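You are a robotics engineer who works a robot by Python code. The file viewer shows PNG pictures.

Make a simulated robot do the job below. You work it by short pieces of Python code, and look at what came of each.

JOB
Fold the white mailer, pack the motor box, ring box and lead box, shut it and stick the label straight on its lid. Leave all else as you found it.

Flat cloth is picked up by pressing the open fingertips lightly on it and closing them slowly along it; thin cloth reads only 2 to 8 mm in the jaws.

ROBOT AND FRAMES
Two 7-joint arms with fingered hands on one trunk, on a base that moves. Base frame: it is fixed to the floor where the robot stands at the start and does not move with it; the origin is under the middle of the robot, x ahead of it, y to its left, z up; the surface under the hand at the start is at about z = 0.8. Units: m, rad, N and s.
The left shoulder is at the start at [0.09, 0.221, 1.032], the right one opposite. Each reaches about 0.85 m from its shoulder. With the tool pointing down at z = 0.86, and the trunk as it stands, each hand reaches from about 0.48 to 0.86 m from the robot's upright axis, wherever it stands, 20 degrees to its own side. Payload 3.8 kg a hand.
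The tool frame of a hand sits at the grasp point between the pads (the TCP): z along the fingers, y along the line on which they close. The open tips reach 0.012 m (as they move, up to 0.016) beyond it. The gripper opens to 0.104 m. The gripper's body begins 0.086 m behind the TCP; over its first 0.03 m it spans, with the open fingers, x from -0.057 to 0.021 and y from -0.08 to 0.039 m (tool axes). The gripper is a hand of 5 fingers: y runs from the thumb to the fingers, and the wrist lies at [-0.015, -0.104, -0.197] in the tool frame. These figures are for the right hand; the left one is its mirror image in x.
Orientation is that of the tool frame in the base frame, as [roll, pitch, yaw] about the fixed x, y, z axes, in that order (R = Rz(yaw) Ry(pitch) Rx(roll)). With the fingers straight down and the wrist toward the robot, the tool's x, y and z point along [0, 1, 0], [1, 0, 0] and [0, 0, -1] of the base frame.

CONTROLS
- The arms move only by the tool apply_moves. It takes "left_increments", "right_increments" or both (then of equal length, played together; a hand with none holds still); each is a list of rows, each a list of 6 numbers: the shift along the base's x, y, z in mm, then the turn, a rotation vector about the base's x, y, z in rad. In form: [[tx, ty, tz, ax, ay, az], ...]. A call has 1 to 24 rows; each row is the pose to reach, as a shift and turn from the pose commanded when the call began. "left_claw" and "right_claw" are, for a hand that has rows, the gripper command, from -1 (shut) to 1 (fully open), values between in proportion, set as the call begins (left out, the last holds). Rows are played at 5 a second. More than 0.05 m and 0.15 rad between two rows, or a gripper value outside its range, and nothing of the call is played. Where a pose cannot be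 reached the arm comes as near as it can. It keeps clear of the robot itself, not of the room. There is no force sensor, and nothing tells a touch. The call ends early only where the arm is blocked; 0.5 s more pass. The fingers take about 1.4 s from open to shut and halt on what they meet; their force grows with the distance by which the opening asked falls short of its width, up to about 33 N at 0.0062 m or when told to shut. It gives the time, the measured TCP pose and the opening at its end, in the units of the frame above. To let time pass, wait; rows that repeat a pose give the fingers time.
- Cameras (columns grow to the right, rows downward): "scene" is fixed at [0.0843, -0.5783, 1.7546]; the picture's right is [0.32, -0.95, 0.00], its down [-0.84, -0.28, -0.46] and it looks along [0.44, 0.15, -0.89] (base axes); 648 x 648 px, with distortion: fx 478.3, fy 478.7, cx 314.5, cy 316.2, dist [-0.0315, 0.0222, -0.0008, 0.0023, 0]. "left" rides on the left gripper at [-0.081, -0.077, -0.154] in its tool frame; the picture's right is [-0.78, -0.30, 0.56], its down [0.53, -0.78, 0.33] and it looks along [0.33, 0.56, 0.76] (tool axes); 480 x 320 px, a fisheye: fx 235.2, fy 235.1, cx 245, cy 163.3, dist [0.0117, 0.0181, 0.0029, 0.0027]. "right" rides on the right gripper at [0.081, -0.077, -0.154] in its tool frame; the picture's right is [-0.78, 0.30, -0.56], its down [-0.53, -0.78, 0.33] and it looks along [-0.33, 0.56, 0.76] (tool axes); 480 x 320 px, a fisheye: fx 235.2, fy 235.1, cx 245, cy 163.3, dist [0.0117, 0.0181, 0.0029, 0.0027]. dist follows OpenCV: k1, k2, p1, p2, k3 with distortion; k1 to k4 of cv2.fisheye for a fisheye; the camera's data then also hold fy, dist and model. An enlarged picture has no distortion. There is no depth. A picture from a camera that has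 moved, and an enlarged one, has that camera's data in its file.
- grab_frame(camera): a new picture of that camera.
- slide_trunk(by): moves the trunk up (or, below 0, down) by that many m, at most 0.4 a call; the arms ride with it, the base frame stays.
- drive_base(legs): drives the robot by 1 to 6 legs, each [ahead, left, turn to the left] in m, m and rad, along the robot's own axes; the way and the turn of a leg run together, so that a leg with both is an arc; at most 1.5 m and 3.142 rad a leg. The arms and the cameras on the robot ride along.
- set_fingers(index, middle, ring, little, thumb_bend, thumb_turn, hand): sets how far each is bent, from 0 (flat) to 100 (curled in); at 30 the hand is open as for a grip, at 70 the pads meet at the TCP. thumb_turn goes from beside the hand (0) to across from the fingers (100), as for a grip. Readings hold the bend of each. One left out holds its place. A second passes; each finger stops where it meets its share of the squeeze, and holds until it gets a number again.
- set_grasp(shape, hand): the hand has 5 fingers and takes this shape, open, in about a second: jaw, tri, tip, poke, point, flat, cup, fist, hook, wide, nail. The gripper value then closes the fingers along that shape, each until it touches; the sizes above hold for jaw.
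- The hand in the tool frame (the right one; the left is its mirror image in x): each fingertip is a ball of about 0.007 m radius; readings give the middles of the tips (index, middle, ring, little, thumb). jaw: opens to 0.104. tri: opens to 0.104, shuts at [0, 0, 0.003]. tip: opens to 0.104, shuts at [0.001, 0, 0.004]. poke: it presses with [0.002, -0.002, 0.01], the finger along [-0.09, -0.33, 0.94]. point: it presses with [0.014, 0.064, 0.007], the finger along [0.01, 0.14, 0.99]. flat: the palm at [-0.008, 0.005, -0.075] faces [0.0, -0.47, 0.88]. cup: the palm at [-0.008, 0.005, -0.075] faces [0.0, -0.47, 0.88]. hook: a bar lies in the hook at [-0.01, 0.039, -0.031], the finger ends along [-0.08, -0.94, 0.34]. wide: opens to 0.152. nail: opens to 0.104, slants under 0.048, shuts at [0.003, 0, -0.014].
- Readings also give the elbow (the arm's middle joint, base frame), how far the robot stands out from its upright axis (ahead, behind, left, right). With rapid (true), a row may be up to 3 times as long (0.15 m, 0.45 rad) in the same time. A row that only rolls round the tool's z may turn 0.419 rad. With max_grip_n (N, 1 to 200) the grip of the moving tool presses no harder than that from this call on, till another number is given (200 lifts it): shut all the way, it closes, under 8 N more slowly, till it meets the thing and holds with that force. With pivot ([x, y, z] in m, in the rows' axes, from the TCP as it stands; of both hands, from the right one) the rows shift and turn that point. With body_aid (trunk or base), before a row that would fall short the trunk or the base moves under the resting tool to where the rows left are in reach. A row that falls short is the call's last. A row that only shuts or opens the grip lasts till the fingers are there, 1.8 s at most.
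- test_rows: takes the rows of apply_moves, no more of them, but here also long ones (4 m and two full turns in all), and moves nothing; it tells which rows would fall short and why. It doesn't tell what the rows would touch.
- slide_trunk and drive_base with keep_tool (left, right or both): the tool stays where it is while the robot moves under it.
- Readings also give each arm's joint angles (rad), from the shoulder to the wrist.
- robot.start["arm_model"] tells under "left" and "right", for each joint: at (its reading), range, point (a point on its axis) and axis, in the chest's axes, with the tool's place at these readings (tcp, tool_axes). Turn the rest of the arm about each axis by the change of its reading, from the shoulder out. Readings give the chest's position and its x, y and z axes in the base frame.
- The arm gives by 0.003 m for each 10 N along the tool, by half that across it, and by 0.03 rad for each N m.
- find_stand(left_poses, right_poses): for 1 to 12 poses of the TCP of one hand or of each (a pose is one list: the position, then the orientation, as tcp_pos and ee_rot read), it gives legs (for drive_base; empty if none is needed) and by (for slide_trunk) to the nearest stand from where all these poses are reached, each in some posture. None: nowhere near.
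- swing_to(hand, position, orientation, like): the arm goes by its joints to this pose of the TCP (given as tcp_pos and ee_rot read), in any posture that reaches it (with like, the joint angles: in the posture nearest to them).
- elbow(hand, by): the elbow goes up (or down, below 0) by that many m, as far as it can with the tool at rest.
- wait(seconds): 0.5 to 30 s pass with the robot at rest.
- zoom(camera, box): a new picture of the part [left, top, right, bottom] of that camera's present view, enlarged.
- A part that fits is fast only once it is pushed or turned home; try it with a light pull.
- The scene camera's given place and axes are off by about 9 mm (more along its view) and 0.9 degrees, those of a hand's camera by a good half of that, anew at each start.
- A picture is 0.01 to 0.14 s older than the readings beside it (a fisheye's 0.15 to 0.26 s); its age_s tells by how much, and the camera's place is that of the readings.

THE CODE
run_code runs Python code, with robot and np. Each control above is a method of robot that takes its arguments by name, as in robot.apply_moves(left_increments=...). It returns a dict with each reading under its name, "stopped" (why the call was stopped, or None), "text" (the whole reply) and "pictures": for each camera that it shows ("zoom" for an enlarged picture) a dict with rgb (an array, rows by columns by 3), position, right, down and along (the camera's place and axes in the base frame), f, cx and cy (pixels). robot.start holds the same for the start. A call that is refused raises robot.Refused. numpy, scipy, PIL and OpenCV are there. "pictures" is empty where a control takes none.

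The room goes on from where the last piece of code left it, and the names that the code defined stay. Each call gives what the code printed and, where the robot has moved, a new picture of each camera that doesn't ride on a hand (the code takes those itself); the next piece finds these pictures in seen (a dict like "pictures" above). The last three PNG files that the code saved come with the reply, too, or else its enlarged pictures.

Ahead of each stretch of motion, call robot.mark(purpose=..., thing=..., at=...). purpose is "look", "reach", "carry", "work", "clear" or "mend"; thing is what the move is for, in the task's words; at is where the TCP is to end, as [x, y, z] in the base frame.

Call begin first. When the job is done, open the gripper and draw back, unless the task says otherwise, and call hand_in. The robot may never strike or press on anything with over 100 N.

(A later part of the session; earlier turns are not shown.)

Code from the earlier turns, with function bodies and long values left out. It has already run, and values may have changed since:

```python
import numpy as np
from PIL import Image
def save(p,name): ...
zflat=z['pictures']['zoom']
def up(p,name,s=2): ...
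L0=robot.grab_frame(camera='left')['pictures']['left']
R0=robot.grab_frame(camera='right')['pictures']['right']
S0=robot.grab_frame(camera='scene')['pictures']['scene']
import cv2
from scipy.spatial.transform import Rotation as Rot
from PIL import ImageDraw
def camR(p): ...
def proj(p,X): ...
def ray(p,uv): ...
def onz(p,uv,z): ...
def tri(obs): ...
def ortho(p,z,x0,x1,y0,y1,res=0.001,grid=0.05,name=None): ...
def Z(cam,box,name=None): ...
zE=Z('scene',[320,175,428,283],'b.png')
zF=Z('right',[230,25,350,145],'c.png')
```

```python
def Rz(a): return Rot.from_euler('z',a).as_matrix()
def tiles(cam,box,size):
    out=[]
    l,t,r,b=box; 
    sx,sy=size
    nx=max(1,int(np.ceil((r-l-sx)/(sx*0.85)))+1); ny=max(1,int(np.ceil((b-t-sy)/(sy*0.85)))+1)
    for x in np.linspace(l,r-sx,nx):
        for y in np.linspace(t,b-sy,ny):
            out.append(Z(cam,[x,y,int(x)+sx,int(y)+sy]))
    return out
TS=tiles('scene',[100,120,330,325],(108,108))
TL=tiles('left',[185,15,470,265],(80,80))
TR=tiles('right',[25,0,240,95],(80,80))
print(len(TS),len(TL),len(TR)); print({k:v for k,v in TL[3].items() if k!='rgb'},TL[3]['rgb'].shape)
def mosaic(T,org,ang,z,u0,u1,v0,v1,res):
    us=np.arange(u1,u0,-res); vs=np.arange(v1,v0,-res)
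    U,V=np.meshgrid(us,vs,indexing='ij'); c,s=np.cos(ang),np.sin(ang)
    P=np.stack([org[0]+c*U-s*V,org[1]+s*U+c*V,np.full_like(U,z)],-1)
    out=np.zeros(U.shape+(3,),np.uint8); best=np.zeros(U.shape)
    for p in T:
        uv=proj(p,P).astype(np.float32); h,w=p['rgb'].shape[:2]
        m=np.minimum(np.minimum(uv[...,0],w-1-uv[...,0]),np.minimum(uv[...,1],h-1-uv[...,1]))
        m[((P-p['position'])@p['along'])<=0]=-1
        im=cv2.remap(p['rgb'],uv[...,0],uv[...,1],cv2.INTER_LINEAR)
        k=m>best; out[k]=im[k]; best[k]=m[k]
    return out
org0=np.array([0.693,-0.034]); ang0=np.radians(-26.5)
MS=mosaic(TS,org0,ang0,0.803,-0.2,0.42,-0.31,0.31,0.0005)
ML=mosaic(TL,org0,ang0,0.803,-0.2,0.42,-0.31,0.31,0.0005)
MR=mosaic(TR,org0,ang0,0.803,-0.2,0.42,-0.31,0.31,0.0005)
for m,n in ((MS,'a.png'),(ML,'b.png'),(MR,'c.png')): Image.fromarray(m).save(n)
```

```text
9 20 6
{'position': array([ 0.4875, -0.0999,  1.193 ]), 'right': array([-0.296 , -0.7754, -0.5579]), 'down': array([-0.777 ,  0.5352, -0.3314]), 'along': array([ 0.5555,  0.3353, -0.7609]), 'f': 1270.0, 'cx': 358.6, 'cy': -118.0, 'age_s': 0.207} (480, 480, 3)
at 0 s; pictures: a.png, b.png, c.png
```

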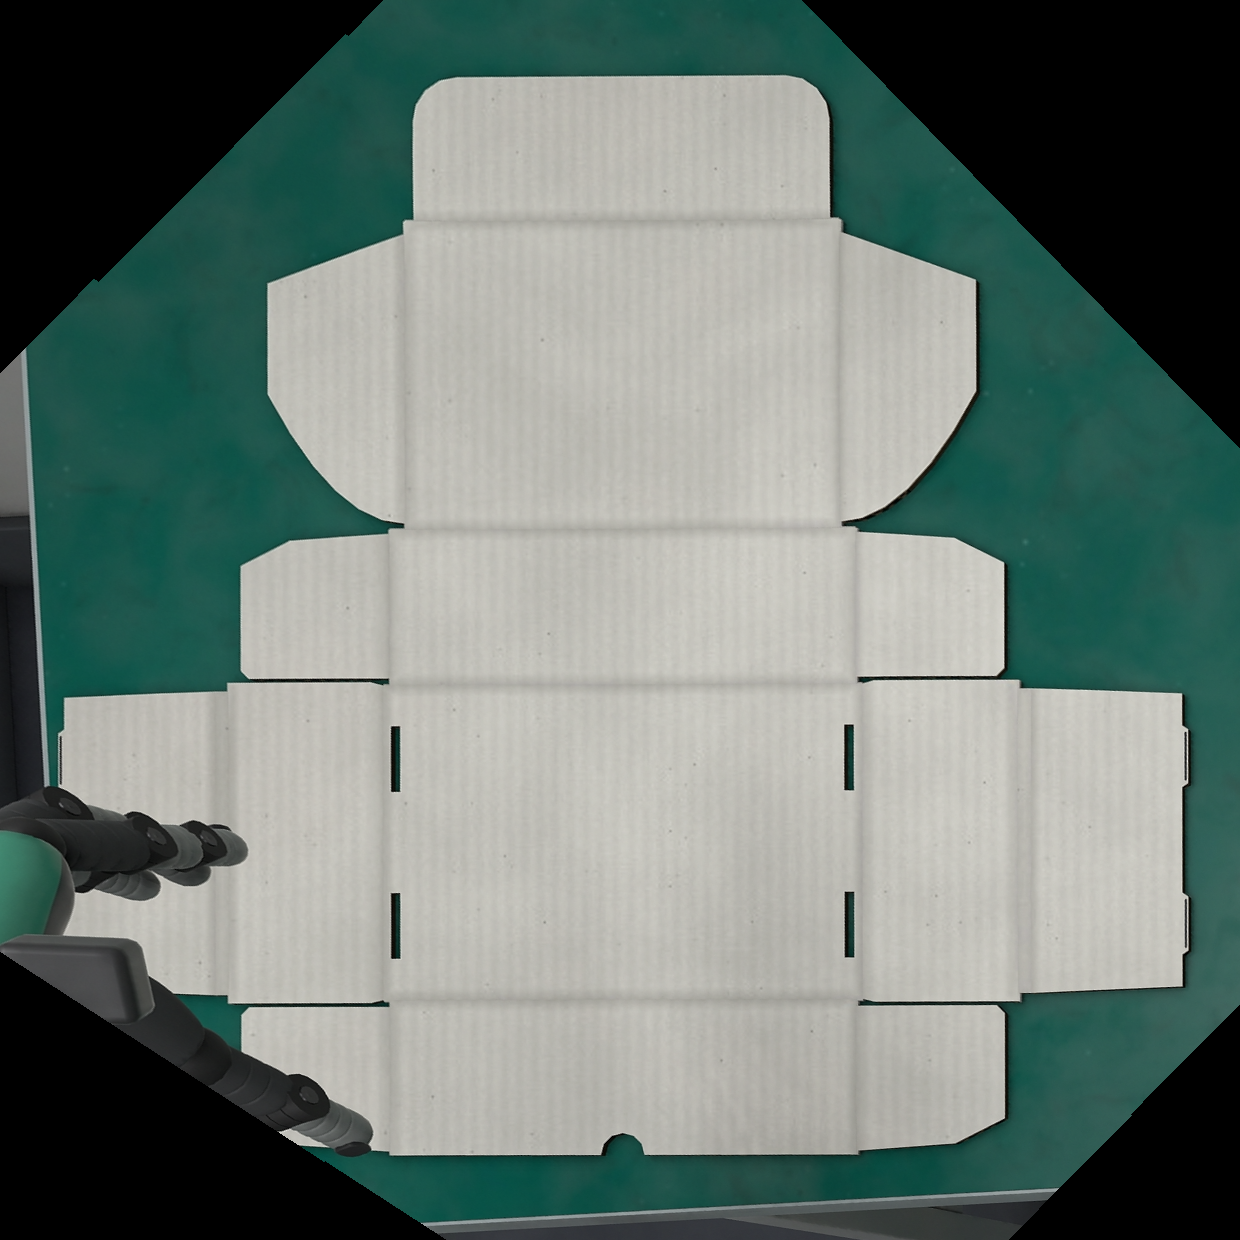

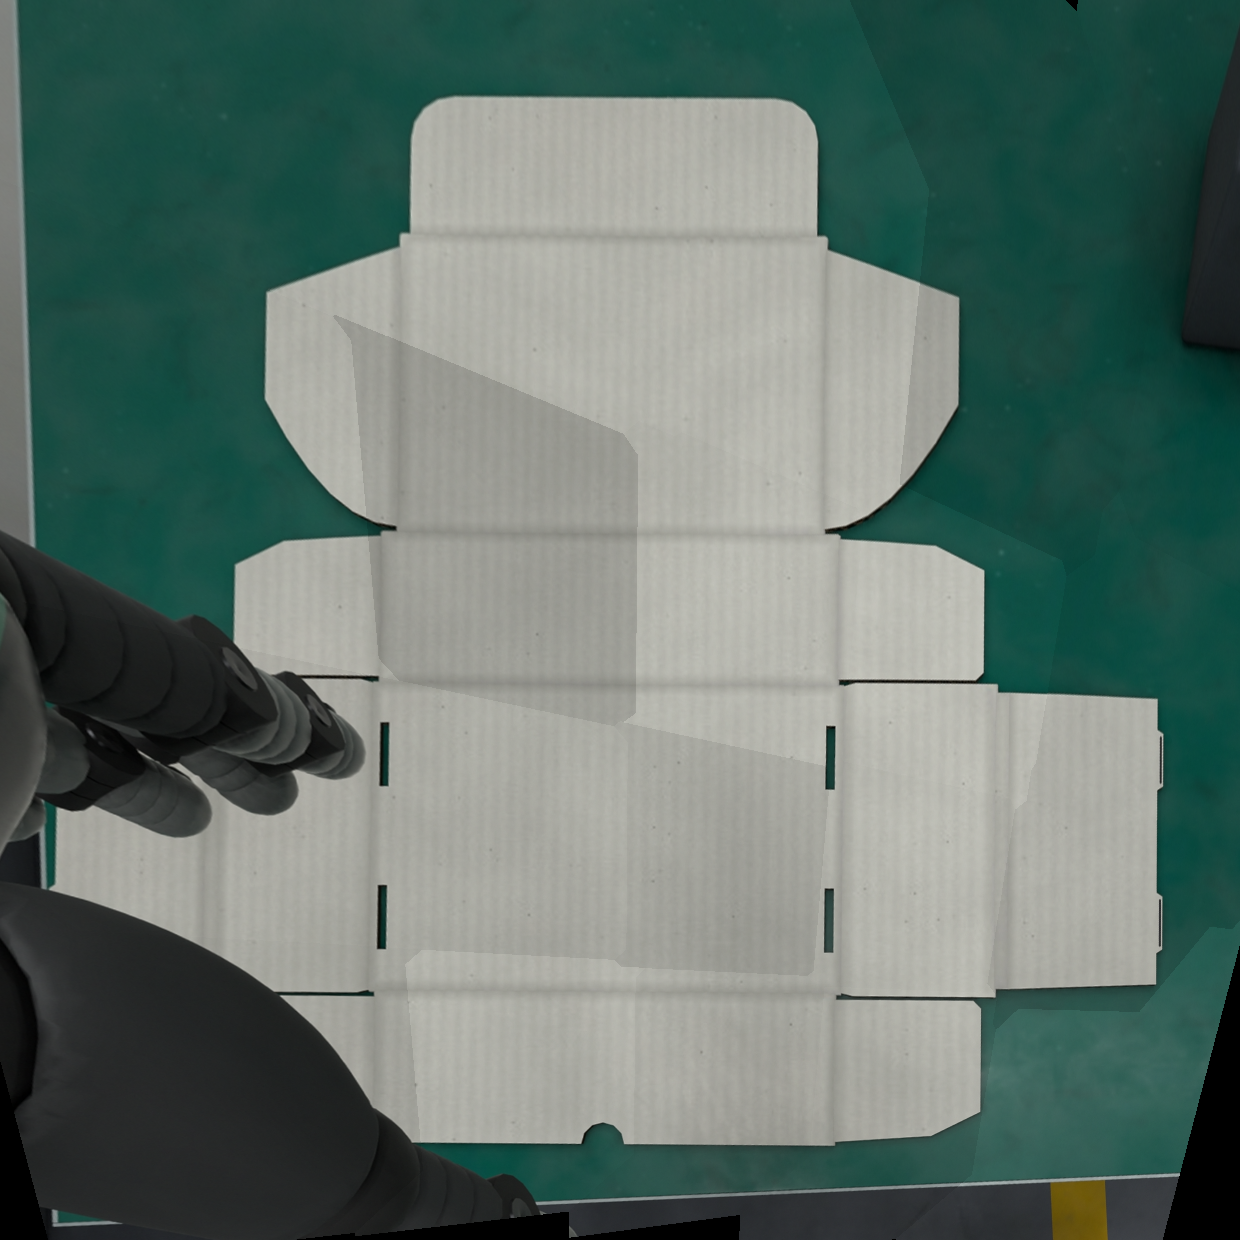

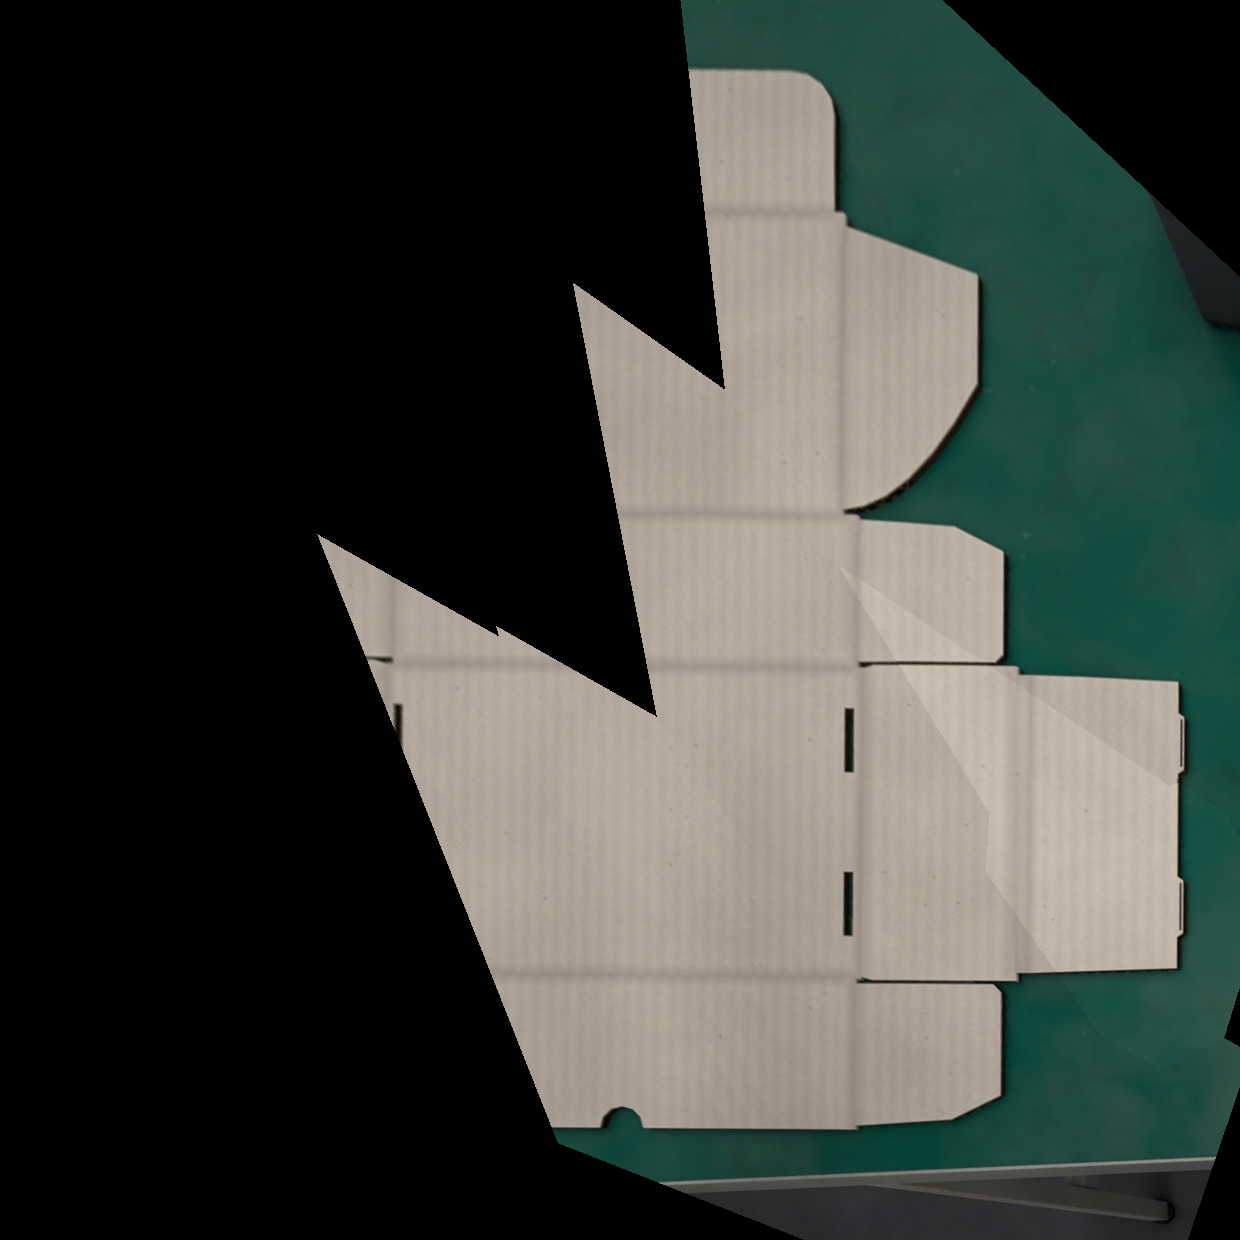

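```python
from scipy.optimize import least_squares
def mos2w(c,r,org=org0,ang=ang0,z=0.803,u1=0.42,v1=0.31,res=0.0005):
    U=u1-np.asarray(r)*res; V=v1-np.asarray(c)*res; cs,s=np.cos(ang),np.sin(ang)
    return np.stack([org[0]+cs*U-s*V,org[1]+s*U+cs*V,np.full_like(U*1.0,z)],-1)
PS=dict(P1=(1182,693),P2=(1183,987),P3=(1020,680),P4=(1021,1001),P5=(976,280),P6=(268,284),P7=(842,218),P8=(404,221),P9=(859,1154),RB=(849,757),RF=(849,924),LB=(395.5,759),LF=(395.5,926),P10=(241,567),P11=(1004,563))
PL=dict(P1=(1157,699),P2=(1156,984),P3=(998,685),P4=(995,997),P5=(959,298),P6=(267,292),P7=(827,237),P8=(401,233),P9=(835,1145),RB=(830.5,757.5),RF=(829,920),LB=(384.5,754),LF=(382,917),P10=(235,564),P11=(984,571))
PR=dict(P1=(1178,682),P2=(1177,968),P3=(1018,666),P4=(1018,981),P5=(978,274),P7=(846,213),P9=(858,1129),RB=(849,740),RF=(848,903),P11=(1003,551))
def edgeimg(M):
    g=M[...,0].astype(np.float32); return np.clip((g-30)/120,0,1).astype(np.float32)
# refine by ECC homography (scene mosaic is the reference)
def homo(A,B,PA,PB,mask):
    ks=[k for k in PB]; H,_=cv2.findHomography(np.float32([PA[k] for k in ks]),np.float32([PB[k] for k in ks]))
    res=np.float32([PB[k] for k in ks])-cv2.perspectiveTransform(np.float32([[PA[k] for k in ks]]),H)[0]
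    return H,res
HL,rl=homo(MS,ML,PS,PL,None); HR,rr=homo(MS,MR,PS,PR,None)
print(np.abs(rl).max(),np.abs(rr).max())
# edge thickness
for nm,M,row,c0 in (('S',MS,340,968),('R',MR,330,970),('S',MS,850,1176),('R',MR,830,1170)):
    print(nm,M[row-10:row+10,c0:c0+22,1].mean(0).round().astype(int))
AM=robot.start['arm_model']
def fk(h,q,full=False):
    m=AM[h]; T=np.eye(4); pts=[]
    for i in range(7):
        a=np.array(m['axis'][i]); a/=np.linalg.norm(a); p=np.array(m['point'][i])
        pts.append((T[:3,:3]@p+T[:3,3],T[:3,:3]@a))
        R=Rot.from_rotvec(a*(q[i]-m['at'][i])).as_matrix(); A=np.eye(4); A[:3,:3]=R; A[:3,3]=p-R@p; T=T@A
    P=T[:3,:3]@np.array(m['tcp'])+T[:3,3]; R=T[:3,:3]@np.array(m['tool_axes']).T
    return (P,R,pts) if full else (P,R)
for h in ('left','right'):
    P,R,pts=fk(h,AM[h]['at'],True); print(h,np.linalg.norm(pts[3][0]-pts[1][0]),np.linalg.norm(pts[5][0]-pts[3][0]),R.T@(pts[5][0]-P),R.T@pts[6][1])
    for q in ([0,0,0,0.04,0,0,0],[0,0,0,1.57,0,0,0]):
        P,R,pts=fk(h,q,True); print(q,pts[3][0].round(3),pts[5][0].round(3),P.round(3),R.round(2).tolist())
print(onz(S0,[[12,356],[172,335],[150,122],[415,560]],0.0))
Z('scene',[0,290,160,450],'a.png'); Z('scene',[0,380,268,648],'b.png')
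```

```text
1.6107788 1.0896606
S [196 195 194 193 192 191 197 193  72   9  16  33  56  61  68  71  74  77
  80  82  84  85]
R [170 168 167 166 168 169 160 113  60  21  14  19  30  42  52  59  63  66
  68  71  73  74]
S [202 201 201 199 199 210  97   8  18  47  62  68  78  83  87  90  92  94
  94  95  96  96]
R [185 186 186 186 184 185 183 128  49  15  23  37  48  57  64  68  71  73
  76  77  78  78]
left 0.2935175122543798 0.3292813083064388 [ 0.01499961 -0.10437413 -0.19718405] [ 2.06493647e-05 -6.01772037e-01 -7.98636460e-01]
[0, 0, 0, 0.04, 0, 0, 0] [ 0.069  0.221 -0.292] [ 0.053  0.221 -0.621] [ 0.027  0.206 -0.842] [[-0.0, 0.82, -0.57], [1.0, -0.0, -0.0], [-0.0, -0.57, -0.82]]
[0, 0, 0, 1.57, 0, 0, 0] [ 0.069  0.221 -0.292] [ 0.397  0.221 -0.322] [ 0.618  0.206 -0.357] [[0.0, 0.6, 0.8], [1.0, 0.0, -0.0], [-0.0, 0.8, -0.6]]
right 0.29356176522156285 0.3292778765723564 [-0.01501559 -0.10443812 -0.19724196] [-1.97101613e-05  6.01828656e-01  7.98664517e-01]
[0, 0, 0, 0.04, 0, 0, 0] [ 0.069 -0.221 -0.292] [ 0.053 -0.221 -0.621] [ 0.027 -0.206 -0.842] [[0.0, 0.82, -0.57], [1.0, -0.0, -0.0], [-0.0, -0.57, -0.82]]
[0, 0, 0, 1.57, 0, 0, 0] [ 0.069 -0.221 -0.292] [ 0.397 -0.221 -0.322] [ 0.618 -0.206 -0.357] [[0.0, 0.6, 0.8], [1.0, 0.0, -0.0], [-0.0, 0.8, -0.6]]
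[[ 3.89652067e-01  8.08256097e-01  0.00000000e+00]
 [ 6.82581152e-01  2.36974216e-01  2.22044605e-16]
 [ 1.76816938e+00  9.13927021e-01  0.00000000e+00]
 [ 2.00254582e-01 -8.86726277e-01  0.00000000e+00]]
at 0 s; pictures: a.png, b.png
```

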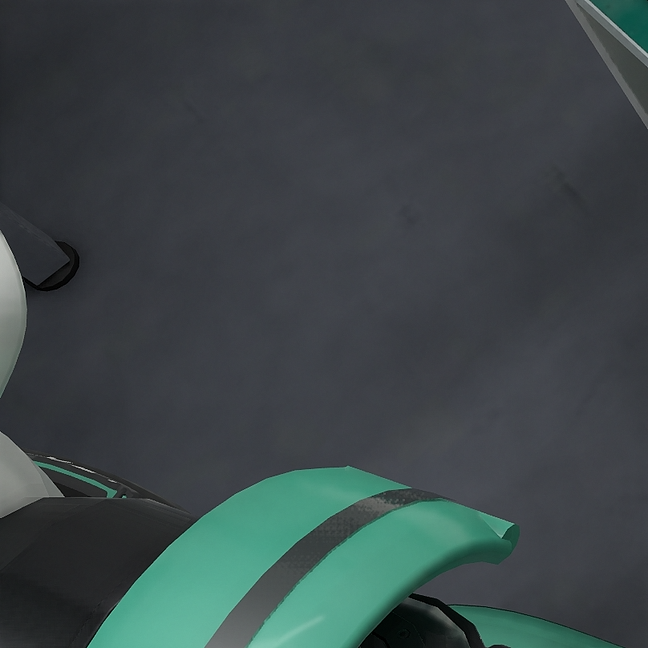

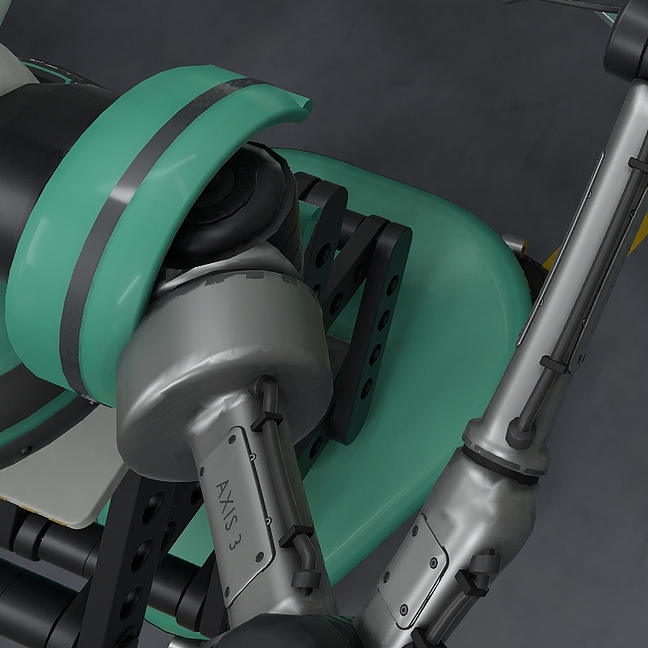

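```python
def w2b(X,org=org0,ang=ang0):
    X=np.asarray(X,float); d=X[...,:2]-org; c,s=np.cos(ang),np.sin(ang)
    return np.concatenate([np.stack([c*d[...,0]+s*d[...,1],-s*d[...,0]+c*d[...,1]],-1),X[...,2:]],-1)
print('ring',w2b(onz(zF,[[250,298],[301,314],[268,349]],0.815)).round(3))
print('card TL',[ (w2b(X).round(3),e) for X,e in [tri([(S0,(444.5,199)),(R0,(374.5,62))])]])
print('card BL',[ (w2b(X).round(3),e) for X,e in [tri([(S0,(378,316.5)),(R0,(260,139))])]])
for nm,a,b in (('lab near-left',(114,311),(79,122)),('lab near-right',(242,440),(132,222)),('lab far-left',(340,170),(179,124)),('lab far-right',(469,291),(226,210))):
    X,e=tri([(zE,a),(zF,b)]); print(nm,w2b(X).round(3),e)
print('table',w2b(onz(S0,[[60,209],[262,72],[499,611]],0.80)).round(3))
print('motor',w2b(onz(R0,[[181,110],[200,99],[243,150],[226,167]],0.84)).round(3))
print('lead',w2b(onz(S0,[[386.5,410],[436,419],[434,446],[383,436]],0.82)).round(3))
zG=Z('right',[270,70,350,150],'a.png'); zH=Z('right',[165,85,255,175],'b.png'); zI=Z('scene',[355,375,463,483],'c.png')
```

```text
ring [[ 0.392 -0.453  0.815]
 [ 0.452 -0.488  0.815]
 [ 0.371 -0.497  0.815]]
card TL [(array([ 0.304, -0.497,  1.057]), [array([0.2, 0.3]), array([-0.1, -0.3])])]
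card BL [(array([ 0.153, -0.503,  0.797]), [array([-0.4, -1.5]), array([-0.1,  1.6])])]
lab near-left [ 0.225 -0.309  0.875] [array([0.5, 0.1]), array([-0.3, -0.1])]
lab near-right [ 0.217 -0.381  0.871] [array([-1.2, -2. ]), array([0.2, 1.6])]
lab far-left [ 0.34  -0.322  0.872] [array([ 0.3, -0.1]), array([-0.2,  0.1])]
lab far-right [ 0.333 -0.395  0.87 ] [array([-1. , -1.9]), array([0. , 1.3])]
table [[-0.198  0.278  0.8  ]
 [ 0.532  0.313  0.8  ]
 [-0.129 -1.033  0.8  ]]
motor [[-0.004 -0.387  0.84 ]
 [ 0.042 -0.381  0.84 ]
 [ 0.058 -0.499  0.84 ]
 [ 0.006 -0.506  0.84 ]]
lead [[-0.006 -0.665  0.82 ]
 [ 0.05  -0.746  0.82 ]
 [ 0.006 -0.777  0.82 ]
 [-0.05  -0.694  0.82 ]]
at 0 s; pictures: a.png, b.png, c.png
```

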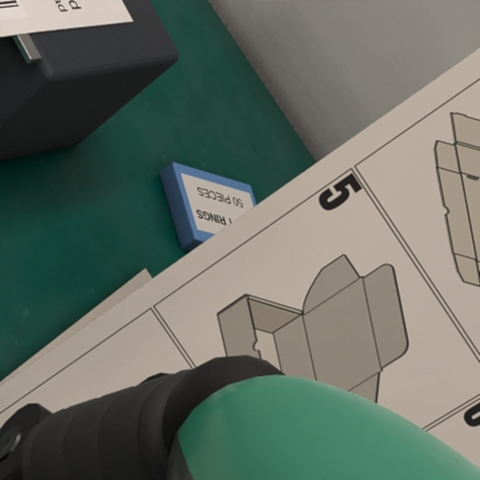

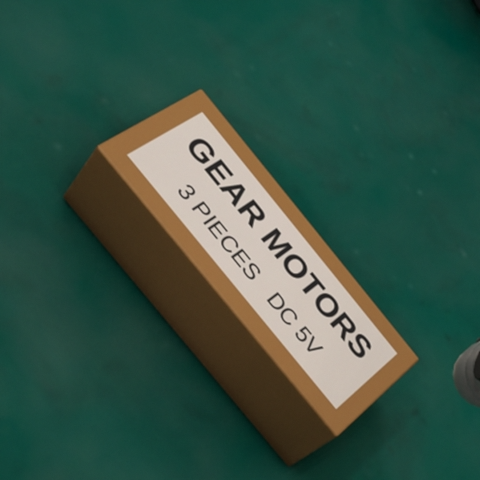

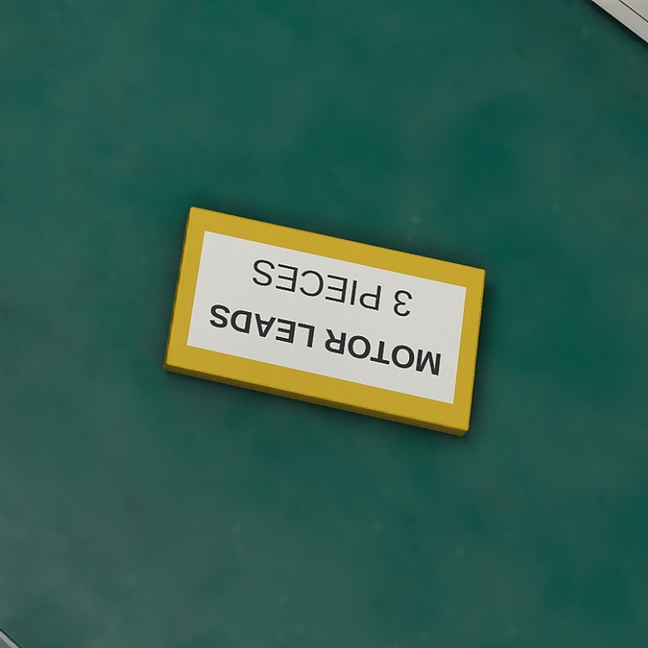

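```python
np.set_printoptions(precision=4,suppress=True,linewidth=160)
Z0={}
for h in ('left','right'):
    P,R,pts=fk(h,np.zeros(7),True); Z0[h]=(P,R,pts)
    print(h,[ (p.round(3).tolist(),a.round(2).tolist()) for p,a in pts])
```

```text
left [([0.04, 0.152, 0.0], [0.0, -1.0, 0.0]), ([0.04, 0.221, 0.0], [1.0, 0.0, 0.0]), ([0.04, 0.221, -0.087], [-0.0, 0.0, 1.0]), ([0.069, 0.221, -0.292], [0.0, -1.0, 0.0]), ([0.04, 0.221, -0.397], [-0.0, 0.0, 1.0]), ([0.04, 0.221, -0.62], [0.0, -1.0, 0.0]), ([0.04, 0.221, -0.675], [-0.0, 0.0, 1.0])]
right [([0.04, -0.152, 0.0], [0.0, -1.0, 0.0]), ([0.04, -0.221, 0.0], [-1.0, -0.0, -0.0]), ([0.04, -0.221, -0.087], [0.0, -0.0, -1.0]), ([0.069, -0.221, -0.292], [-0.0, -1.0, 0.0]), ([0.04, -0.221, -0.397], [0.0, -0.0, -1.0]), ([0.04, -0.221, -0.62], [-0.0, -1.0, 0.0]), ([0.04, -0.221, -0.675], [0.0, -0.0, -1.0])]
at 0 s; pictures: none, as the robot has not moved
```

```python
def Rx(a): return Rot.from_euler('x',a).as_matrix()
def Ry(a): return Rot.from_euler('y',a).as_matrix()
rad=np.radians
N0=np.array([[0,1,0],[1,0,0],[0,0,-1.]]).T   # neutral tool axes as columns
def ori(yaw=0,tilt=0,roll=0,spin=0):
    # in a frame with x ahead: yaw + = hand points left; tilt + = fingers point more ahead; roll about ahead axis (+ = fingers swing to the left); spin about tool z
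    return Rz(rad(yaw))@Rx(rad(roll))@Ry(-rad(tilt))@N0@Rz(rad(spin))
def ik_all(h,P,R,chest_p,chest_R,n=72):
    sg=1 if h=='left' else -1
    P0,R0_,pts=Z0[h]; S=pts[1][0]; E0=pts[3][0]-S; W0=pts[5][0]-S; E0[1]=0; W0[1]=0
    Pc=chest_R.T@(P-chest_p); Rc=chest_R.T@R
    w_t=R0_.T@(pts[5][0]-P0); W=Pc+Rc@w_t-S; d=np.linalg.norm(W)
    qs=np.linspace(0.0349,2.5133,400); ds=np.array([np.hypot(E0[0]+np.cos(q)*(W0-E0)[0]-np.sin(q)*(W0-E0)[2],E0[2]+np.sin(q)*(W0-E0)[0]+np.cos(q)*(W0-E0)[2]) for q in qs])
    k=np.argmax(ds)
    if d>ds[k] or d<ds[-1]: return [],d
    q4=np.interp(-d,-ds[k:],qs[k:]); Wl=E0+Ry(-q4)@(W0-E0)
    A=Rot.align_vectors([W/d],[Wl/np.linalg.norm(Wl)])[0]
    rng=np.array(AM[h]['range']); out=[]
    sw=np.linspace(0,2*np.pi,n,endpoint=False)
    Rs=Rot.from_rotvec(np.outer(sw,W/d))*A
    e=Rs.as_euler('YXZ')
    Rw=(Rs*Rot.from_euler('y',-q4)).inv()*Rot.from_matrix(Rc@R0_.T); w=Rw.as_euler('ZYZ')
    wrap=lambda a:(a+np.pi)%(2*np.pi)-np.pi
    El=Rs.apply(E0)+S
    for i in range(n):
        for (a,b,c) in (e[i],(e[i][0]+np.pi,np.pi-e[i][1],e[i][2]+np.pi)):
            for (x,y,z) in (w[i],(w[i][0]+np.pi,-w[i][1],w[i][2]+np.pi)):
                q=wrap(np.array([-a,sg*b,sg*c,q4,sg*x,-y,sg*z])); m=np.minimum(q-rng[:,0],rng[:,1]-q)
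                if m.min()>0: out.append((m[[0,1,2,4,5,6]].min(),q,chest_R@El[i]+chest_p))
    return out,d
st=robot.start
cp=np.array(st['chest position']); cR=np.array(st['chest axes']).T
def Rof(rpy): return Rot.from_euler('xyz',rpy).as_matrix()
import warnings; warnings.filterwarnings('ignore')
for h in ('left','right'):
    o,d=ik_all(h,np.array(st[h+'_tcp_pos']),Rof(st[h+'_ee_rot']),cp,cR,360); q=np.array(st[h+'_joint angles'])
    b=min(o,key=lambda s:np.abs(s[1]-q).sum()); print(h,len(o),b[1],q,b[2])
poses={'Lpin':('left',[0,0.09,0.815],ori(-75)),'Lpin2':('left',[-0.02,0.09,0.815],ori(-60,15)),
'Rfront0':('right',[-0.14,-0.05,0.81],ori(0,10)),'Rfront1':('right',[-0.03,-0.05,0.87],ori(0,10)),
'Rear0':('right',[-0.09,-0.17,0.85],ori(30,0)),'Rflap':('right',[0.23,-0.16,0.81],ori(70,10)),'Rflap90':('right',[0.23,-0.16,0.81],ori(90,10)),
'Rside0':('right',[0,-0.26,0.81],ori(90,10)),'Rside1':('right',[0,-0.10,0.84],ori(90,0)),'Rside2':('right',[0,-0.09,0.95],ori(90,30)),
'Lside0':('left',[0,0.26,0.81],ori(-90,10)),'Lside1':('left',[0,0.10,0.84],ori(-90,0)),
'motor':('right',[0.03,-0.44,0.82],ori(-5)),'lead':('right',[0,-0.72,0.815],ori(-30)),'put':('right',[0.02,0,0.83],ori(0))}
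def evalp(poses,ru,rv,dz,pitch):
    cR=Ry(rad(pitch)); cp=np.array([ru+0.056*pitch/16.4,rv,1.0425+dz]); s=''
    for k,(h,P,R) in poses.items():
        o,d=ik_all(h,np.array(P,float),R,cp,cR,36)
        o=[x for x in o if x[2][2]>0.88]
        s+=f"{k}:{max([x[0] for x in o]):.2f}/{d:.2f} " if o else f"{k}:X/{d:.2f} "
    print((ru,rv,dz,pitch),s)
for ru in (-0.58,-0.52):
    for dz,pitch in ((0,16.4),(0.15,16.4),(0.15,0),(0.25,0)):
        evalp(poses,ru,-0.04,dz,pitch)
```

```text
left 192 [ 1.7781  0.1437 -0.8667  1.5877  0.7713 -2.0067  0.9889] [ 1.777  0.141 -0.86   1.585  0.766 -2.011  0.983] [0.3838 0.2427 1.0275]
right 223 [ 1.318   2.4203 -0.804   2.1616  2.1739 -1.0062 -0.097 ] [ 1.323  2.421 -0.803  2.173  2.166 -1.004 -0.086] [-0.0746 -0.4279  1.1545]
(-0.58, -0.04, 0, 16.4) Lpin:0.90/0.47 Lpin2:1.15/0.41 Rfront0:0.55/0.29 Rfront1:0.67/0.37 Rear0:0.92/0.31 Rflap:X/0.69 Rflap90:X/0.73 Rside0:0.75/0.52 Rside1:0.83/0.50 Rside2:0.96/0.50 Lside0:0.64/0.55 Lside1:0.81/0.50 motor:0.94/0.45 lead:1.08/0.57 put:0.70/0.47 
(-0.58, -0.04, 0.15, 16.4) Lpin:1.09/0.50 Lpin2:1.26/0.45 Rfront0:0.58/0.35 Rfront1:0.66/0.40 Rear0:1.03/0.34 Rflap:X/0.71 Rflap90:X/0.76 Rside0:0.87/0.55 Rside1:0.97/0.52 Rside2:1.03/0.51 Lside0:0.74/0.58 Lside1:0.97/0.52 motor:1.22/0.48 lead:1.37/0.60 put:0.68/0.50 
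(-0.58, -0.04, 0.15, 0) Lpin:1.01/0.56 Lpin2:1.13/0.51 Rfront0:0.64/0.39 Rfront1:0.76/0.45 Rear0:1.09/0.40 Rflap:X/0.77 Rflap90:X/0.81 Rside0:0.75/0.61 Rside1:0.80/0.58 Rside2:0.94/0.57 Lside0:X/0.63 Lside1:0.90/0.58 motor:1.24/0.53 lead:X/0.64 put:0.58/0.54 
(-0.58, -0.04, 0.25, 0) Lpin:0.83/0.60 Lpin2:1.07/0.56 Rfront0:0.79/0.45 Rfront1:0.81/0.49 Rear0:1.26/0.44 Rflap:X/0.80 Rflap90:X/0.84 Rside0:X/0.65 Rside1:0.59/0.61 Rside2:0.83/0.60 Lside0:X/0.67 Lside1:0.74/0.61 motor:1.24/0.57 lead:X/0.67 put:0.45/0.58 
(-0.52, -0.04, 0, 16.4) Lpin:0.97/0.41 Lpin2:1.22/0.35 Rfront0:X/0.25 Rfront1:0.57/0.32 Rear0:0.88/0.25 Rflap:X/0.63 Rflap90:X/0.67 Rside0:0.82/0.46 Rside1:0.89/0.44 Rside2:0.95/0.44 Lside0:0.72/0.49 Lside1:0.78/0.44 motor:0.92/0.40 lead:1.06/0.53 put:0.65/0.42 
(-0.52, -0.04, 0.15, 16.4) Lpin:1.13/0.45 Lpin2:1.40/0.40 Rfront0:0.63/0.31 Rfront1:0.57/0.35 Rear0:1.00/0.29 Rflap:X/0.65 Rflap90:X/0.70 Rside0:0.97/0.50 Rside1:1.05/0.47 Rside2:1.14/0.46 Lside0:0.86/0.53 Lside1:0.95/0.46 motor:1.21/0.43 lead:1.28/0.56 put:0.67/0.45 
(-0.52, -0.04, 0.15, 0) Lpin:1.10/0.50 Lpin2:1.28/0.45 Rfront0:0.64/0.35 Rfront1:0.67/0.40 Rear0:1.05/0.34 Rflap:X/0.71 Rflap90:X/0.76 Rside0:0.89/0.55 Rside1:0.96/0.52 Rside2:1.04/0.51 Lside0:0.79/0.58 Lside1:0.98/0.52 motor:1.30/0.48 lead:1.39/0.60 put:0.68/0.49 
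(-0.52, -0.04, 0.25, 0) Lpin:1.05/0.55 Lpin2:1.13/0.51 Rfront0:0.78/0.42 Rfront1:0.75/0.44 Rear0:1.24/0.39 Rflap:X/0.74 Rflap90:X/0.79 Rside0:0.91/0.60 Rside1:0.88/0.56 Rside2:1.04/0.54 Lside0:0.66/0.62 Lside1:1.01/0.56 motor:1.42/0.52 lead:X/0.63 put:0.59/0.54
at 0 s; pictures: none, as the robot has not moved
```

```python
ST={'last':robot.start}
CMD={}
def meas(h,r=None):
    r=r or ST['last']; return np.array(r[h+'_tcp_pos'],float),Rof(r[h+'_ee_rot'])
def sync(*hs):
    for h in hs or ('left','right'): CMD[h]=meas(h)
def upd(r):
    ST['last']=r
    if r.get('stopped'): print('STOPPED:',r['stopped'])
    return r
sync()
def leg_to(x,y,th):
    x0,y0,t0=ST['last']['robot x, y, heading']; d=Rz(-t0)[:2,:2]@np.array([x-x0,y-y0]); a=th-t0
    if abs(a)<1e-4: return [float(d[0]),float(d[1]),float(a)]
    V=np.array([[np.sin(a),-(1-np.cos(a))],[1-np.cos(a),np.sin(a)]])/a
    s=np.linalg.solve(V,d); return [float(s[0]),float(s[1]),float(a)]
def b2w(p,org=org0,ang=ang0):
    p=np.asarray(p,float); c,s=np.cos(ang),np.sin(ang)
    return np.concatenate([np.stack([org[0]+c*p[...,0]-s*p[...,1],org[1]+s*p[...,0]+c*p[...,1]],-1),p[...,2:]],-1)
VIEWS=[('scene',TS,None),('left',TL,meas('left')),('right',TR,meas('right'))]
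tgt=b2w([-0.55,-0.03,0]); leg=leg_to(tgt[0],tgt[1],ang0); print(tgt,leg)
robot.mark(purpose='reach',thing='white mailer',at=[0.69,-0.08,1.04])
r=upd(robot.drive_base(legs=[leg])); print(r['text']); sync()
```

```text
[0.1874 0.1846 0.    ] [0.14422347323962295, 0.22567129651005396, -0.4615122517784973]
clock: 2.0
left_tcp_pos: [0.6789, -0.0871, 1.0396]
left_ee_rot: [3.141, -0.001, 1.104]
left_gripper_width: 0.1037
left_shape: jaw
left_bend: [30.0, 30.0, 30.0, 30.0, 30.0, 97.0]
left_fingertips: [[-0.0059, 0.0577, 0.0029], [0.0115, 0.0584, 0.0042], [0.0281, 0.0606, -0.0004], [0.0427, 0.0578, -0.0191], [-0.0009, -0.0587, 0.002]]
left_joint angles: [1.777, 0.141, -0.86, 1.585, 0.766, -2.011, 0.983]
left_elbow: [0.6324, 0.2254, 1.0296]
right_tcp_pos: [0.2887, -0.388, 0.9966]
right_ee_rot: [3.14, -0.002, 1.102]
right_gripper_width: 0.1035
right_shape: jaw
right_bend: [30.0, 30.0, 30.0, 30.0, 30.0, 97.0]
right_fingertips: [[0.0063, 0.0577, 0.0028], [-0.0104, 0.0589, 0.0043], [-0.0284, 0.0593, 0.0004], [-0.0432, 0.0572, -0.0183], [0.0003, -0.0591, 0.0021]]
right_joint angles: [1.323, 2.421, -0.805, 2.173, 2.166, -1.004, -0.086]
right_elbow: [-0.0776, -0.165, 1.1531]
trunk travel left (down, up): [-0.125, 0.331]
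robot x, y, heading: [0.1875, 0.1829, -0.468]
stands out: [0.639, 0.384, 0.351, 0.528]
chest position: [0.2298, 0.1609, 1.0434]
chest axes: [[0.8572, -0.4315, -0.2811], [0.4501, 0.893, 0.0017], [0.2503, -0.128, 0.9597]]
at 2 s; pictures: scene
```

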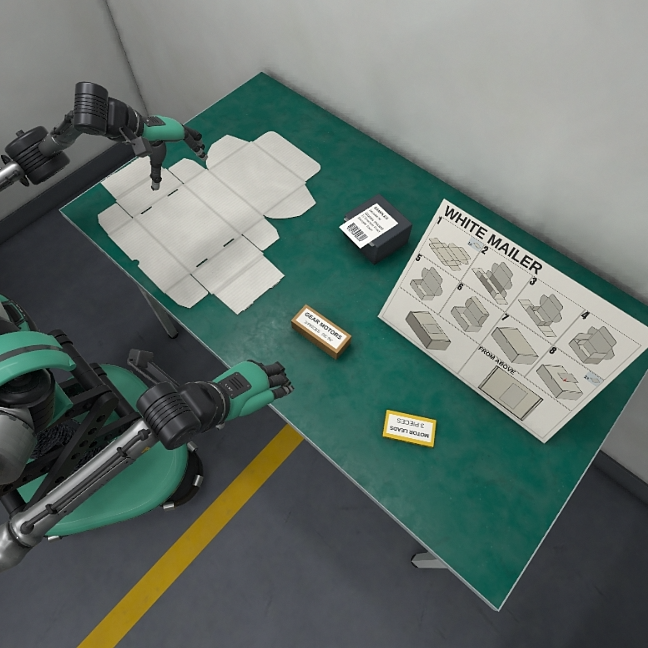

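```python
def cover(cam,X,size=None,margin=8):
    p=robot.grab_frame(camera=cam)['pictures'][cam]; h,w=p['rgb'].shape[:2]; size=size or (108 if cam=='scene' else 80)
    uv=proj(p,X); c=(np.asarray(X)-p['position'])@camR(p).T; ok=(uv[:,0]>4)&(uv[:,0]<w-4)&(uv[:,1]>4)&(uv[:,1]<h-4)&(c[:,2]>0.35*np.linalg.norm(c,axis=1))
    todo=list(uv[ok]); T=[]
    while todo:
        a=min(todo,key=lambda q:q[0]); near=[q for q in todo if q[0]-a[0]<size-2*margin and abs(q[1]-a[1])<(size-2*margin)/2]
        ctr=(np.min(near,0)+np.max(near,0))/2
        l=int(np.clip(ctr[0]-size/2,0,w-size)); t=int(np.clip(ctr[1]-size/2,0,h-size))
        try: T.append(Z(cam,[l,t,l+size,t+size]))
        except robot.Refused as e: print(e)
        todo=[q for q in todo if not any(q is n for n in near)]
    return T,p
LM=dict(PS); LM.update(Q1=(64,698),Q3=(228,683),Q4=(229,1003),Q9=(389,1154),N=(622,1140),E1=(1005,1118),E2=(956,1143),E3=(955,538),E4=(290,541),D1=(976,392),D2=(268,393),T1=(815,84),T2=(428,86),C1=(857,527),C2=(389,530),C3=(859,682),C4=(859,1002),C5=(389,684),C6=(389,1003))
LMK=list(LM); LMpx=np.array([LM[k] for k in LMK],float); LMw=mos2w(LMpx[:,0],LMpx[:,1])
def match(T,ref=None,org=org0,ang=ang0,R=34,W=22,thr=0.9):
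    M=mosaic(T,org,ang,0.803,-0.2,0.42,-0.31,0.31,0.0005); out={}
    A=cv2.GaussianBlur(edgeimg(MS),(0,0),1.2); B=cv2.GaussianBlur(edgeimg(M),(0,0),1.2)
    for k,(c,r) in LM.items():
        ci,ri=int(c),int(r)
        if min(ci,ri)<R+W or max(ci,ri)>=1240-R-W: continue
        t=A[ri-W:ri+W+1,ci-W:ci+W+1]; s=B[ri-W-R:ri+W+R+1,ci-W-R:ci+W+R+1]
        m=cv2.matchTemplate(s,t,cv2.TM_CCOEFF_NORMED); j,i=np.unravel_index(np.argmax(m),m.shape)
        if m[j,i]<thr or not(0<i<2*R and 0<j<2*R): continue
        if (M[ri+j-R-W:ri+j-R+W,ci+i-R-W:ci+i-R+W].sum(-1)==0).mean()>0.02: continue
        di=0.5*(m[j,i-1]-m[j,i+1])/(m[j,i-1]-2*m[j,i]+m[j,i+1]); dj=0.5*(m[j-1,i]-m[j+1,i])/(m[j-1,i]-2*m[j,i]+m[j+1,i])
        out[k]=(c+i-R+di,r+j-R+dj)
    if len(out)>=6:
        ks=list(out); H,inl=cv2.findHomography(np.float32([LM[k] for k in ks]),np.float32([out[k] for k in ks]),cv2.RANSAC,2.0)
        out={k:out[k] for k,o in zip(ks,inl[:,0]) if o}
    return out,M
OBS=[]
def add_obs(cam,T,pts,org=org0,ang=ang0):
    p=T[0]; d={}
    for k,(c,r) in pts.items():
        X=mos2w(c,r,org,ang); x=camR(p)@(X-p['position']); d[k]=x/np.linalg.norm(x)
    OBS.append((cam,p['position'].copy(),camR(p).copy(),d))
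add_obs('scene',TS,LM)
for cam,T in (('left',TL),('right',TR)):
    o,M=match(T); print(cam,len(o)); add_obs(cam,T,o)
for cam in ('left','right'):
    T,p=cover(cam,LMw); o,M=match(T); print(cam,len(T),len(o)); add_obs(cam,T,o); up(p,cam[0]+'.png')
CAL={c:np.zeros(6) for c in ('scene','left','right')}
def corr(pos,R,c):
    return pos+R.T@c[3:], Rot.from_rotvec(c[:3]).as_matrix()@R
EXTRA=[]
def BA(zprior=(0.802,0.01)):
    global CAL,LMfit,ztop
    n=len(LMK); no=len(OBS)
    def f(x):
        cal={'scene':x[0:6],'left':x[6:12],'right':x[12:18]}; z=x[18]; P=np.c_[x[19:19+2*n].reshape(n,2),np.full(n,z)]; nz=x[19+2*n:].reshape(no,6); res=[]
        for i,(cam,pos,R,d) in enumerate(OBS):
            ps,Rc=corr(pos,R,cal[cam]+nz[i])
            for k,v in d.items():
                y=Rc@(P[LMK.index(k)]-ps); dist=np.linalg.norm(y); res+=list((y/dist-v)*dist/0.0003)
            res+=list(nz[i]/(np.r_[[0.0012]*3,[0.0004]*3] if cam!='scene' else 1e-5))
        for cam,pos,R,v,X,s in EXTRA:
            ps,Rc=corr(pos,R,cal[cam]); y=Rc@(X-ps); dist=np.linalg.norm(y); res+=list((y/dist-v)*dist/s)
        res+=list(cal['scene']/np.r_[[0.009]*3,0.005,0.005,0.009])+list(cal['left']/np.r_[[0.0055]*3,0.003,0.003,0.004])+list(cal['right']/np.r_[[0.0055]*3,0.003,0.003,0.004])+[(z-zprior[0])/zprior[1]]
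        return np.array(res)
    s=least_squares(f,np.r_[np.zeros(18),0.803,LMw[:,:2].ravel(),np.zeros(6*no)],loss='soft_l1',f_scale=2.0,x_scale=0.001); x=s.x
    sd=np.sqrt(np.diag(np.linalg.inv(s.jac.T@s.jac)))
    CAL={'scene':x[0:6],'left':x[6:12],'right':x[12:18]}; ztop=x[18]; LMfit=x[19:19+2*n].reshape(n,2)
    print('rms',np.sqrt(np.mean(s.fun**2)),'z',ztop,sd[18],'xy sd',sd[19:21]); print(CAL); print(x[19+2*n:].reshape(no,6))
BA()
```

```text
left 22
right 17
left 13 15
right 5 21
rms 0.524627012718446 z 0.7966999370625903 0.004689524792918676 xy sd [0.0021 0.0015]
{'scene': array([-0.0051,  0.0031, -0.0047, -0.0076, -0.0004,  0.0115]), 'left': array([-0.0031,  0.0049,  0.0098, -0.0033,  0.0073, -0.0004]), 'right': array([ 0.0044, -0.0026,  0.0086, -0.0108, -0.0043, -0.0111])}
[[-0.      0.     -0.     -0.     -0.      0.    ]
 [-0.0018  0.0003  0.0003 -0.0004 -0.     -0.0008]
 [-0.0015  0.0001 -0.0009  0.0001  0.0003 -0.0003]
 [ 0.0015 -0.0001  0.0001  0.0003  0.0001  0.0008]
 [ 0.0018 -0.0002  0.0013 -0.0002 -0.0004  0.0002]]
at 2 s; pictures: l.png, r.png
```

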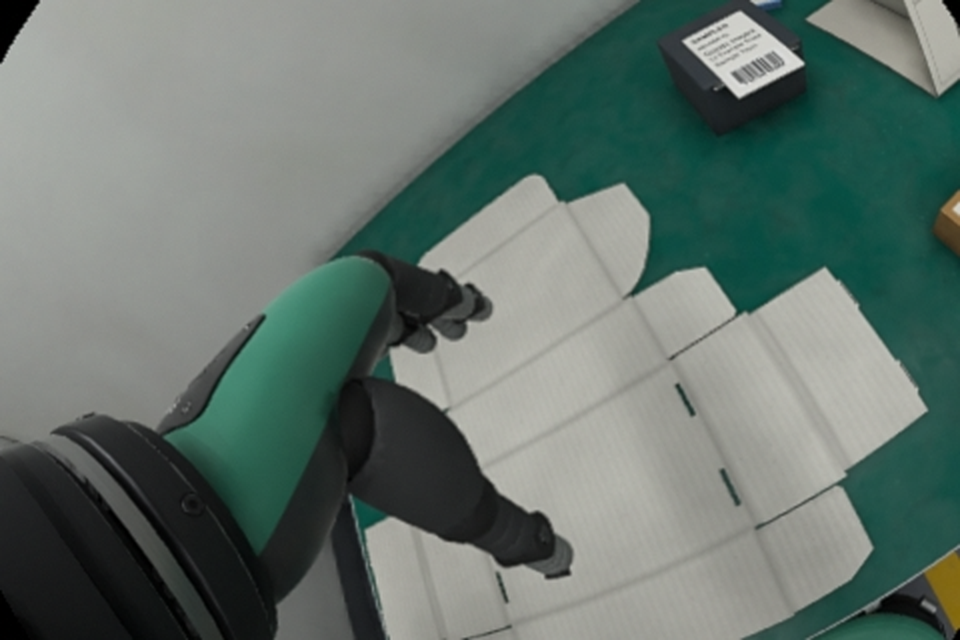

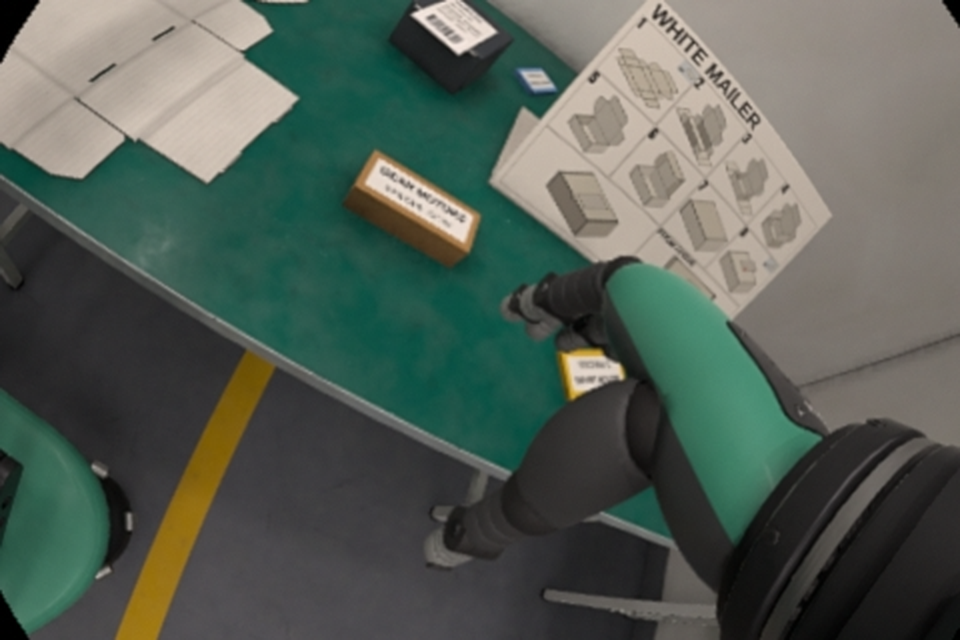

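```python
from scipy.spatial.transform import Slerp
from scipy.interpolate import PchipInterpolator
BF={'org':org0.copy(),'ang':float(ang0),'z':0.80}
def W(p):  # box frame (u,v,height over table) -> base frame
    p=np.array(p,float); q=b2w(p,BF['org'],BF['ang']); q[...,2]+=BF['z']; return q
def Bx(X):
    q=w2b(np.array(X,float),BF['org'],BF['ang']); q[...,2]-=BF['z']; return q
def O(yaw=0,tilt=0,roll=0,spin=0): return Rz(BF['ang'])@ori(yaw,tilt,roll,spin)
def dense(h,wps,smooth=True):
    P=np.array([CMD[h][0]]+[w[0] for w in wps],float); Rs=Rot.from_matrix([CMD[h][1]]+[w[1] for w in wps])
    return P,Rs
def path(h,wps,step=0.04,rstep=0.13,n=None,ease=True,smooth=False):
    P,Rs=dense(h,wps)
    L=np.maximum(np.maximum(np.linalg.norm(np.diff(P,axis=0),axis=1)/step,(Rs[1:]*Rs[:-1].inv()).magnitude()/rstep),1e-6)
    s=np.r_[0,np.cumsum(L)]
    n=n or max(1,int(np.ceil(s[-1]*(1.15 if ease and s[-1]>2 else 1))))
    t=np.arange(1,n+1)/n
    if ease and n>2: t=t-0.13*np.sin(2*np.pi*t)/(2*np.pi)
    t=np.clip(t*s[-1],0,s[-1])
    pp=PchipInterpolator(s,P)(t) if smooth and len(s)>2 else np.stack([np.interp(t,s,P[:,i]) for i in range(3)],1)
    return list(zip(pp,Slerp(s,Rs)(t).as_matrix()))
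def rows_of(h,poses):
    P0,R0=CMD[h]; return [[float(x) for x in np.r_[(p-P0)*1000,Rot.from_matrix(R@R0.T).as_rotvec()]] for p,R in poses]
def report(r=None):
    r=r or ST['last']
    for h in ('left','right'):
        P,R=meas(h,r); e=Rz(-BF['ang'])@(P-CMD[h][0])*1000; er=Rz(-BF['ang'])@Rot.from_matrix(R@CMD[h][1].T).as_rotvec()
        print(h,'tcp',Bx(P).round(4),'err mm',e.round(1),'rot',er.round(3),'w',r[h+'_gripper_width'],'q',r[h+'_joint angles'],'elb',Bx(r[h+'_elbow']).round(2))
def play(left=None,right=None,lc=None,rc=None,quiet=False,**kw):
    seq={h:list(s) for h,s in (('left',left),('right',right)) if s}
    n=max(len(s) for s in seq.values())
    for s in seq.values(): s+= [s[-1]]*(n-len(s))
    for i in range(0,n,24):
        a=dict(kw)
        for h,s in seq.items(): a[h+'_increments']=rows_of(h,s[i:i+24])
        if i==0:
            if lc is not None: a['left_claw']=float(lc)
            if rc is not None: a['right_claw']=float(rc)
        r=upd(robot.apply_moves(**a))
        for h,s in seq.items(): CMD[h]=(np.array(s[i:i+24][-1][0]),np.array(s[i:i+24][-1][1]))
        extra=[l for l in r['text'].split('\n') if ':' not in l.split(' ')[0] and not l.startswith(('left_','right_','trunk travel','robot x','stands out','chest '))]
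        if extra: print('MSG',extra)
        if r.get('stopped'):
            report(r); sync(*seq); return r
    if not quiet: report(r)
    return r
def test(left=None,right=None):
    a={}
    for h,s in (('left',left),('right',right)):
        if s:
            s=list(s)
            if len(s)>24: s=[s[i] for i in np.linspace(0,len(s)-1,24).round().astype(int)]
            print(h,robot.test_rows(**{h+'_increments':rows_of(h,s)})['text'])
def claw(w,full=0.104): return float(np.clip(2*w/full-1,-1,1))
def mark(purpose,thing,at): robot.mark(purpose=purpose,thing=thing,at=[float(x) for x in at])
def hold(h,n=1): return [CMD[h]]*n
def tips(h,r=None):
    r=r or ST['last']; P,R=meas(h,r); return Bx(np.array(r[h+'_fingertips'])@R.T+P)
pl=path('left',[(W([0.0,0.095,0.06]),O(-75))])
pr=path('right',[(W([-0.145,-0.055,0.07]),O(15,5))],n=len(pl))
print(len(pl)); test(pl,pr)
```

```text
12
left every row is in reach
left fingertips at the last pose, as now bent (base frame): [[0.719, -0.003, 0.857], [0.736, -0.007, 0.856], [0.752, -0.011, 0.86], [0.768, -0.012, 0.879], [0.749, 0.111, 0.858]]
right right hand would fall short: row 4, 5, 6, 7, 8, 9, 10, 11, 12 (row 4: joint 4 at its end (1 is at the shoulder); short by 0.008 m and 0.0 rad; another posture of the arm reaches the last pose; with body_aid the robot looks for a place from which the rows are in reach)
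right fingertips at the last pose, as now bent (base frame): [[0.598, -0.023, 0.873], [0.596, -0.04, 0.872], [0.592, -0.057, 0.876], [0.585, -0.071, 0.895], [0.482, -0.006, 0.864]]
at 2 s; pictures: scene
```

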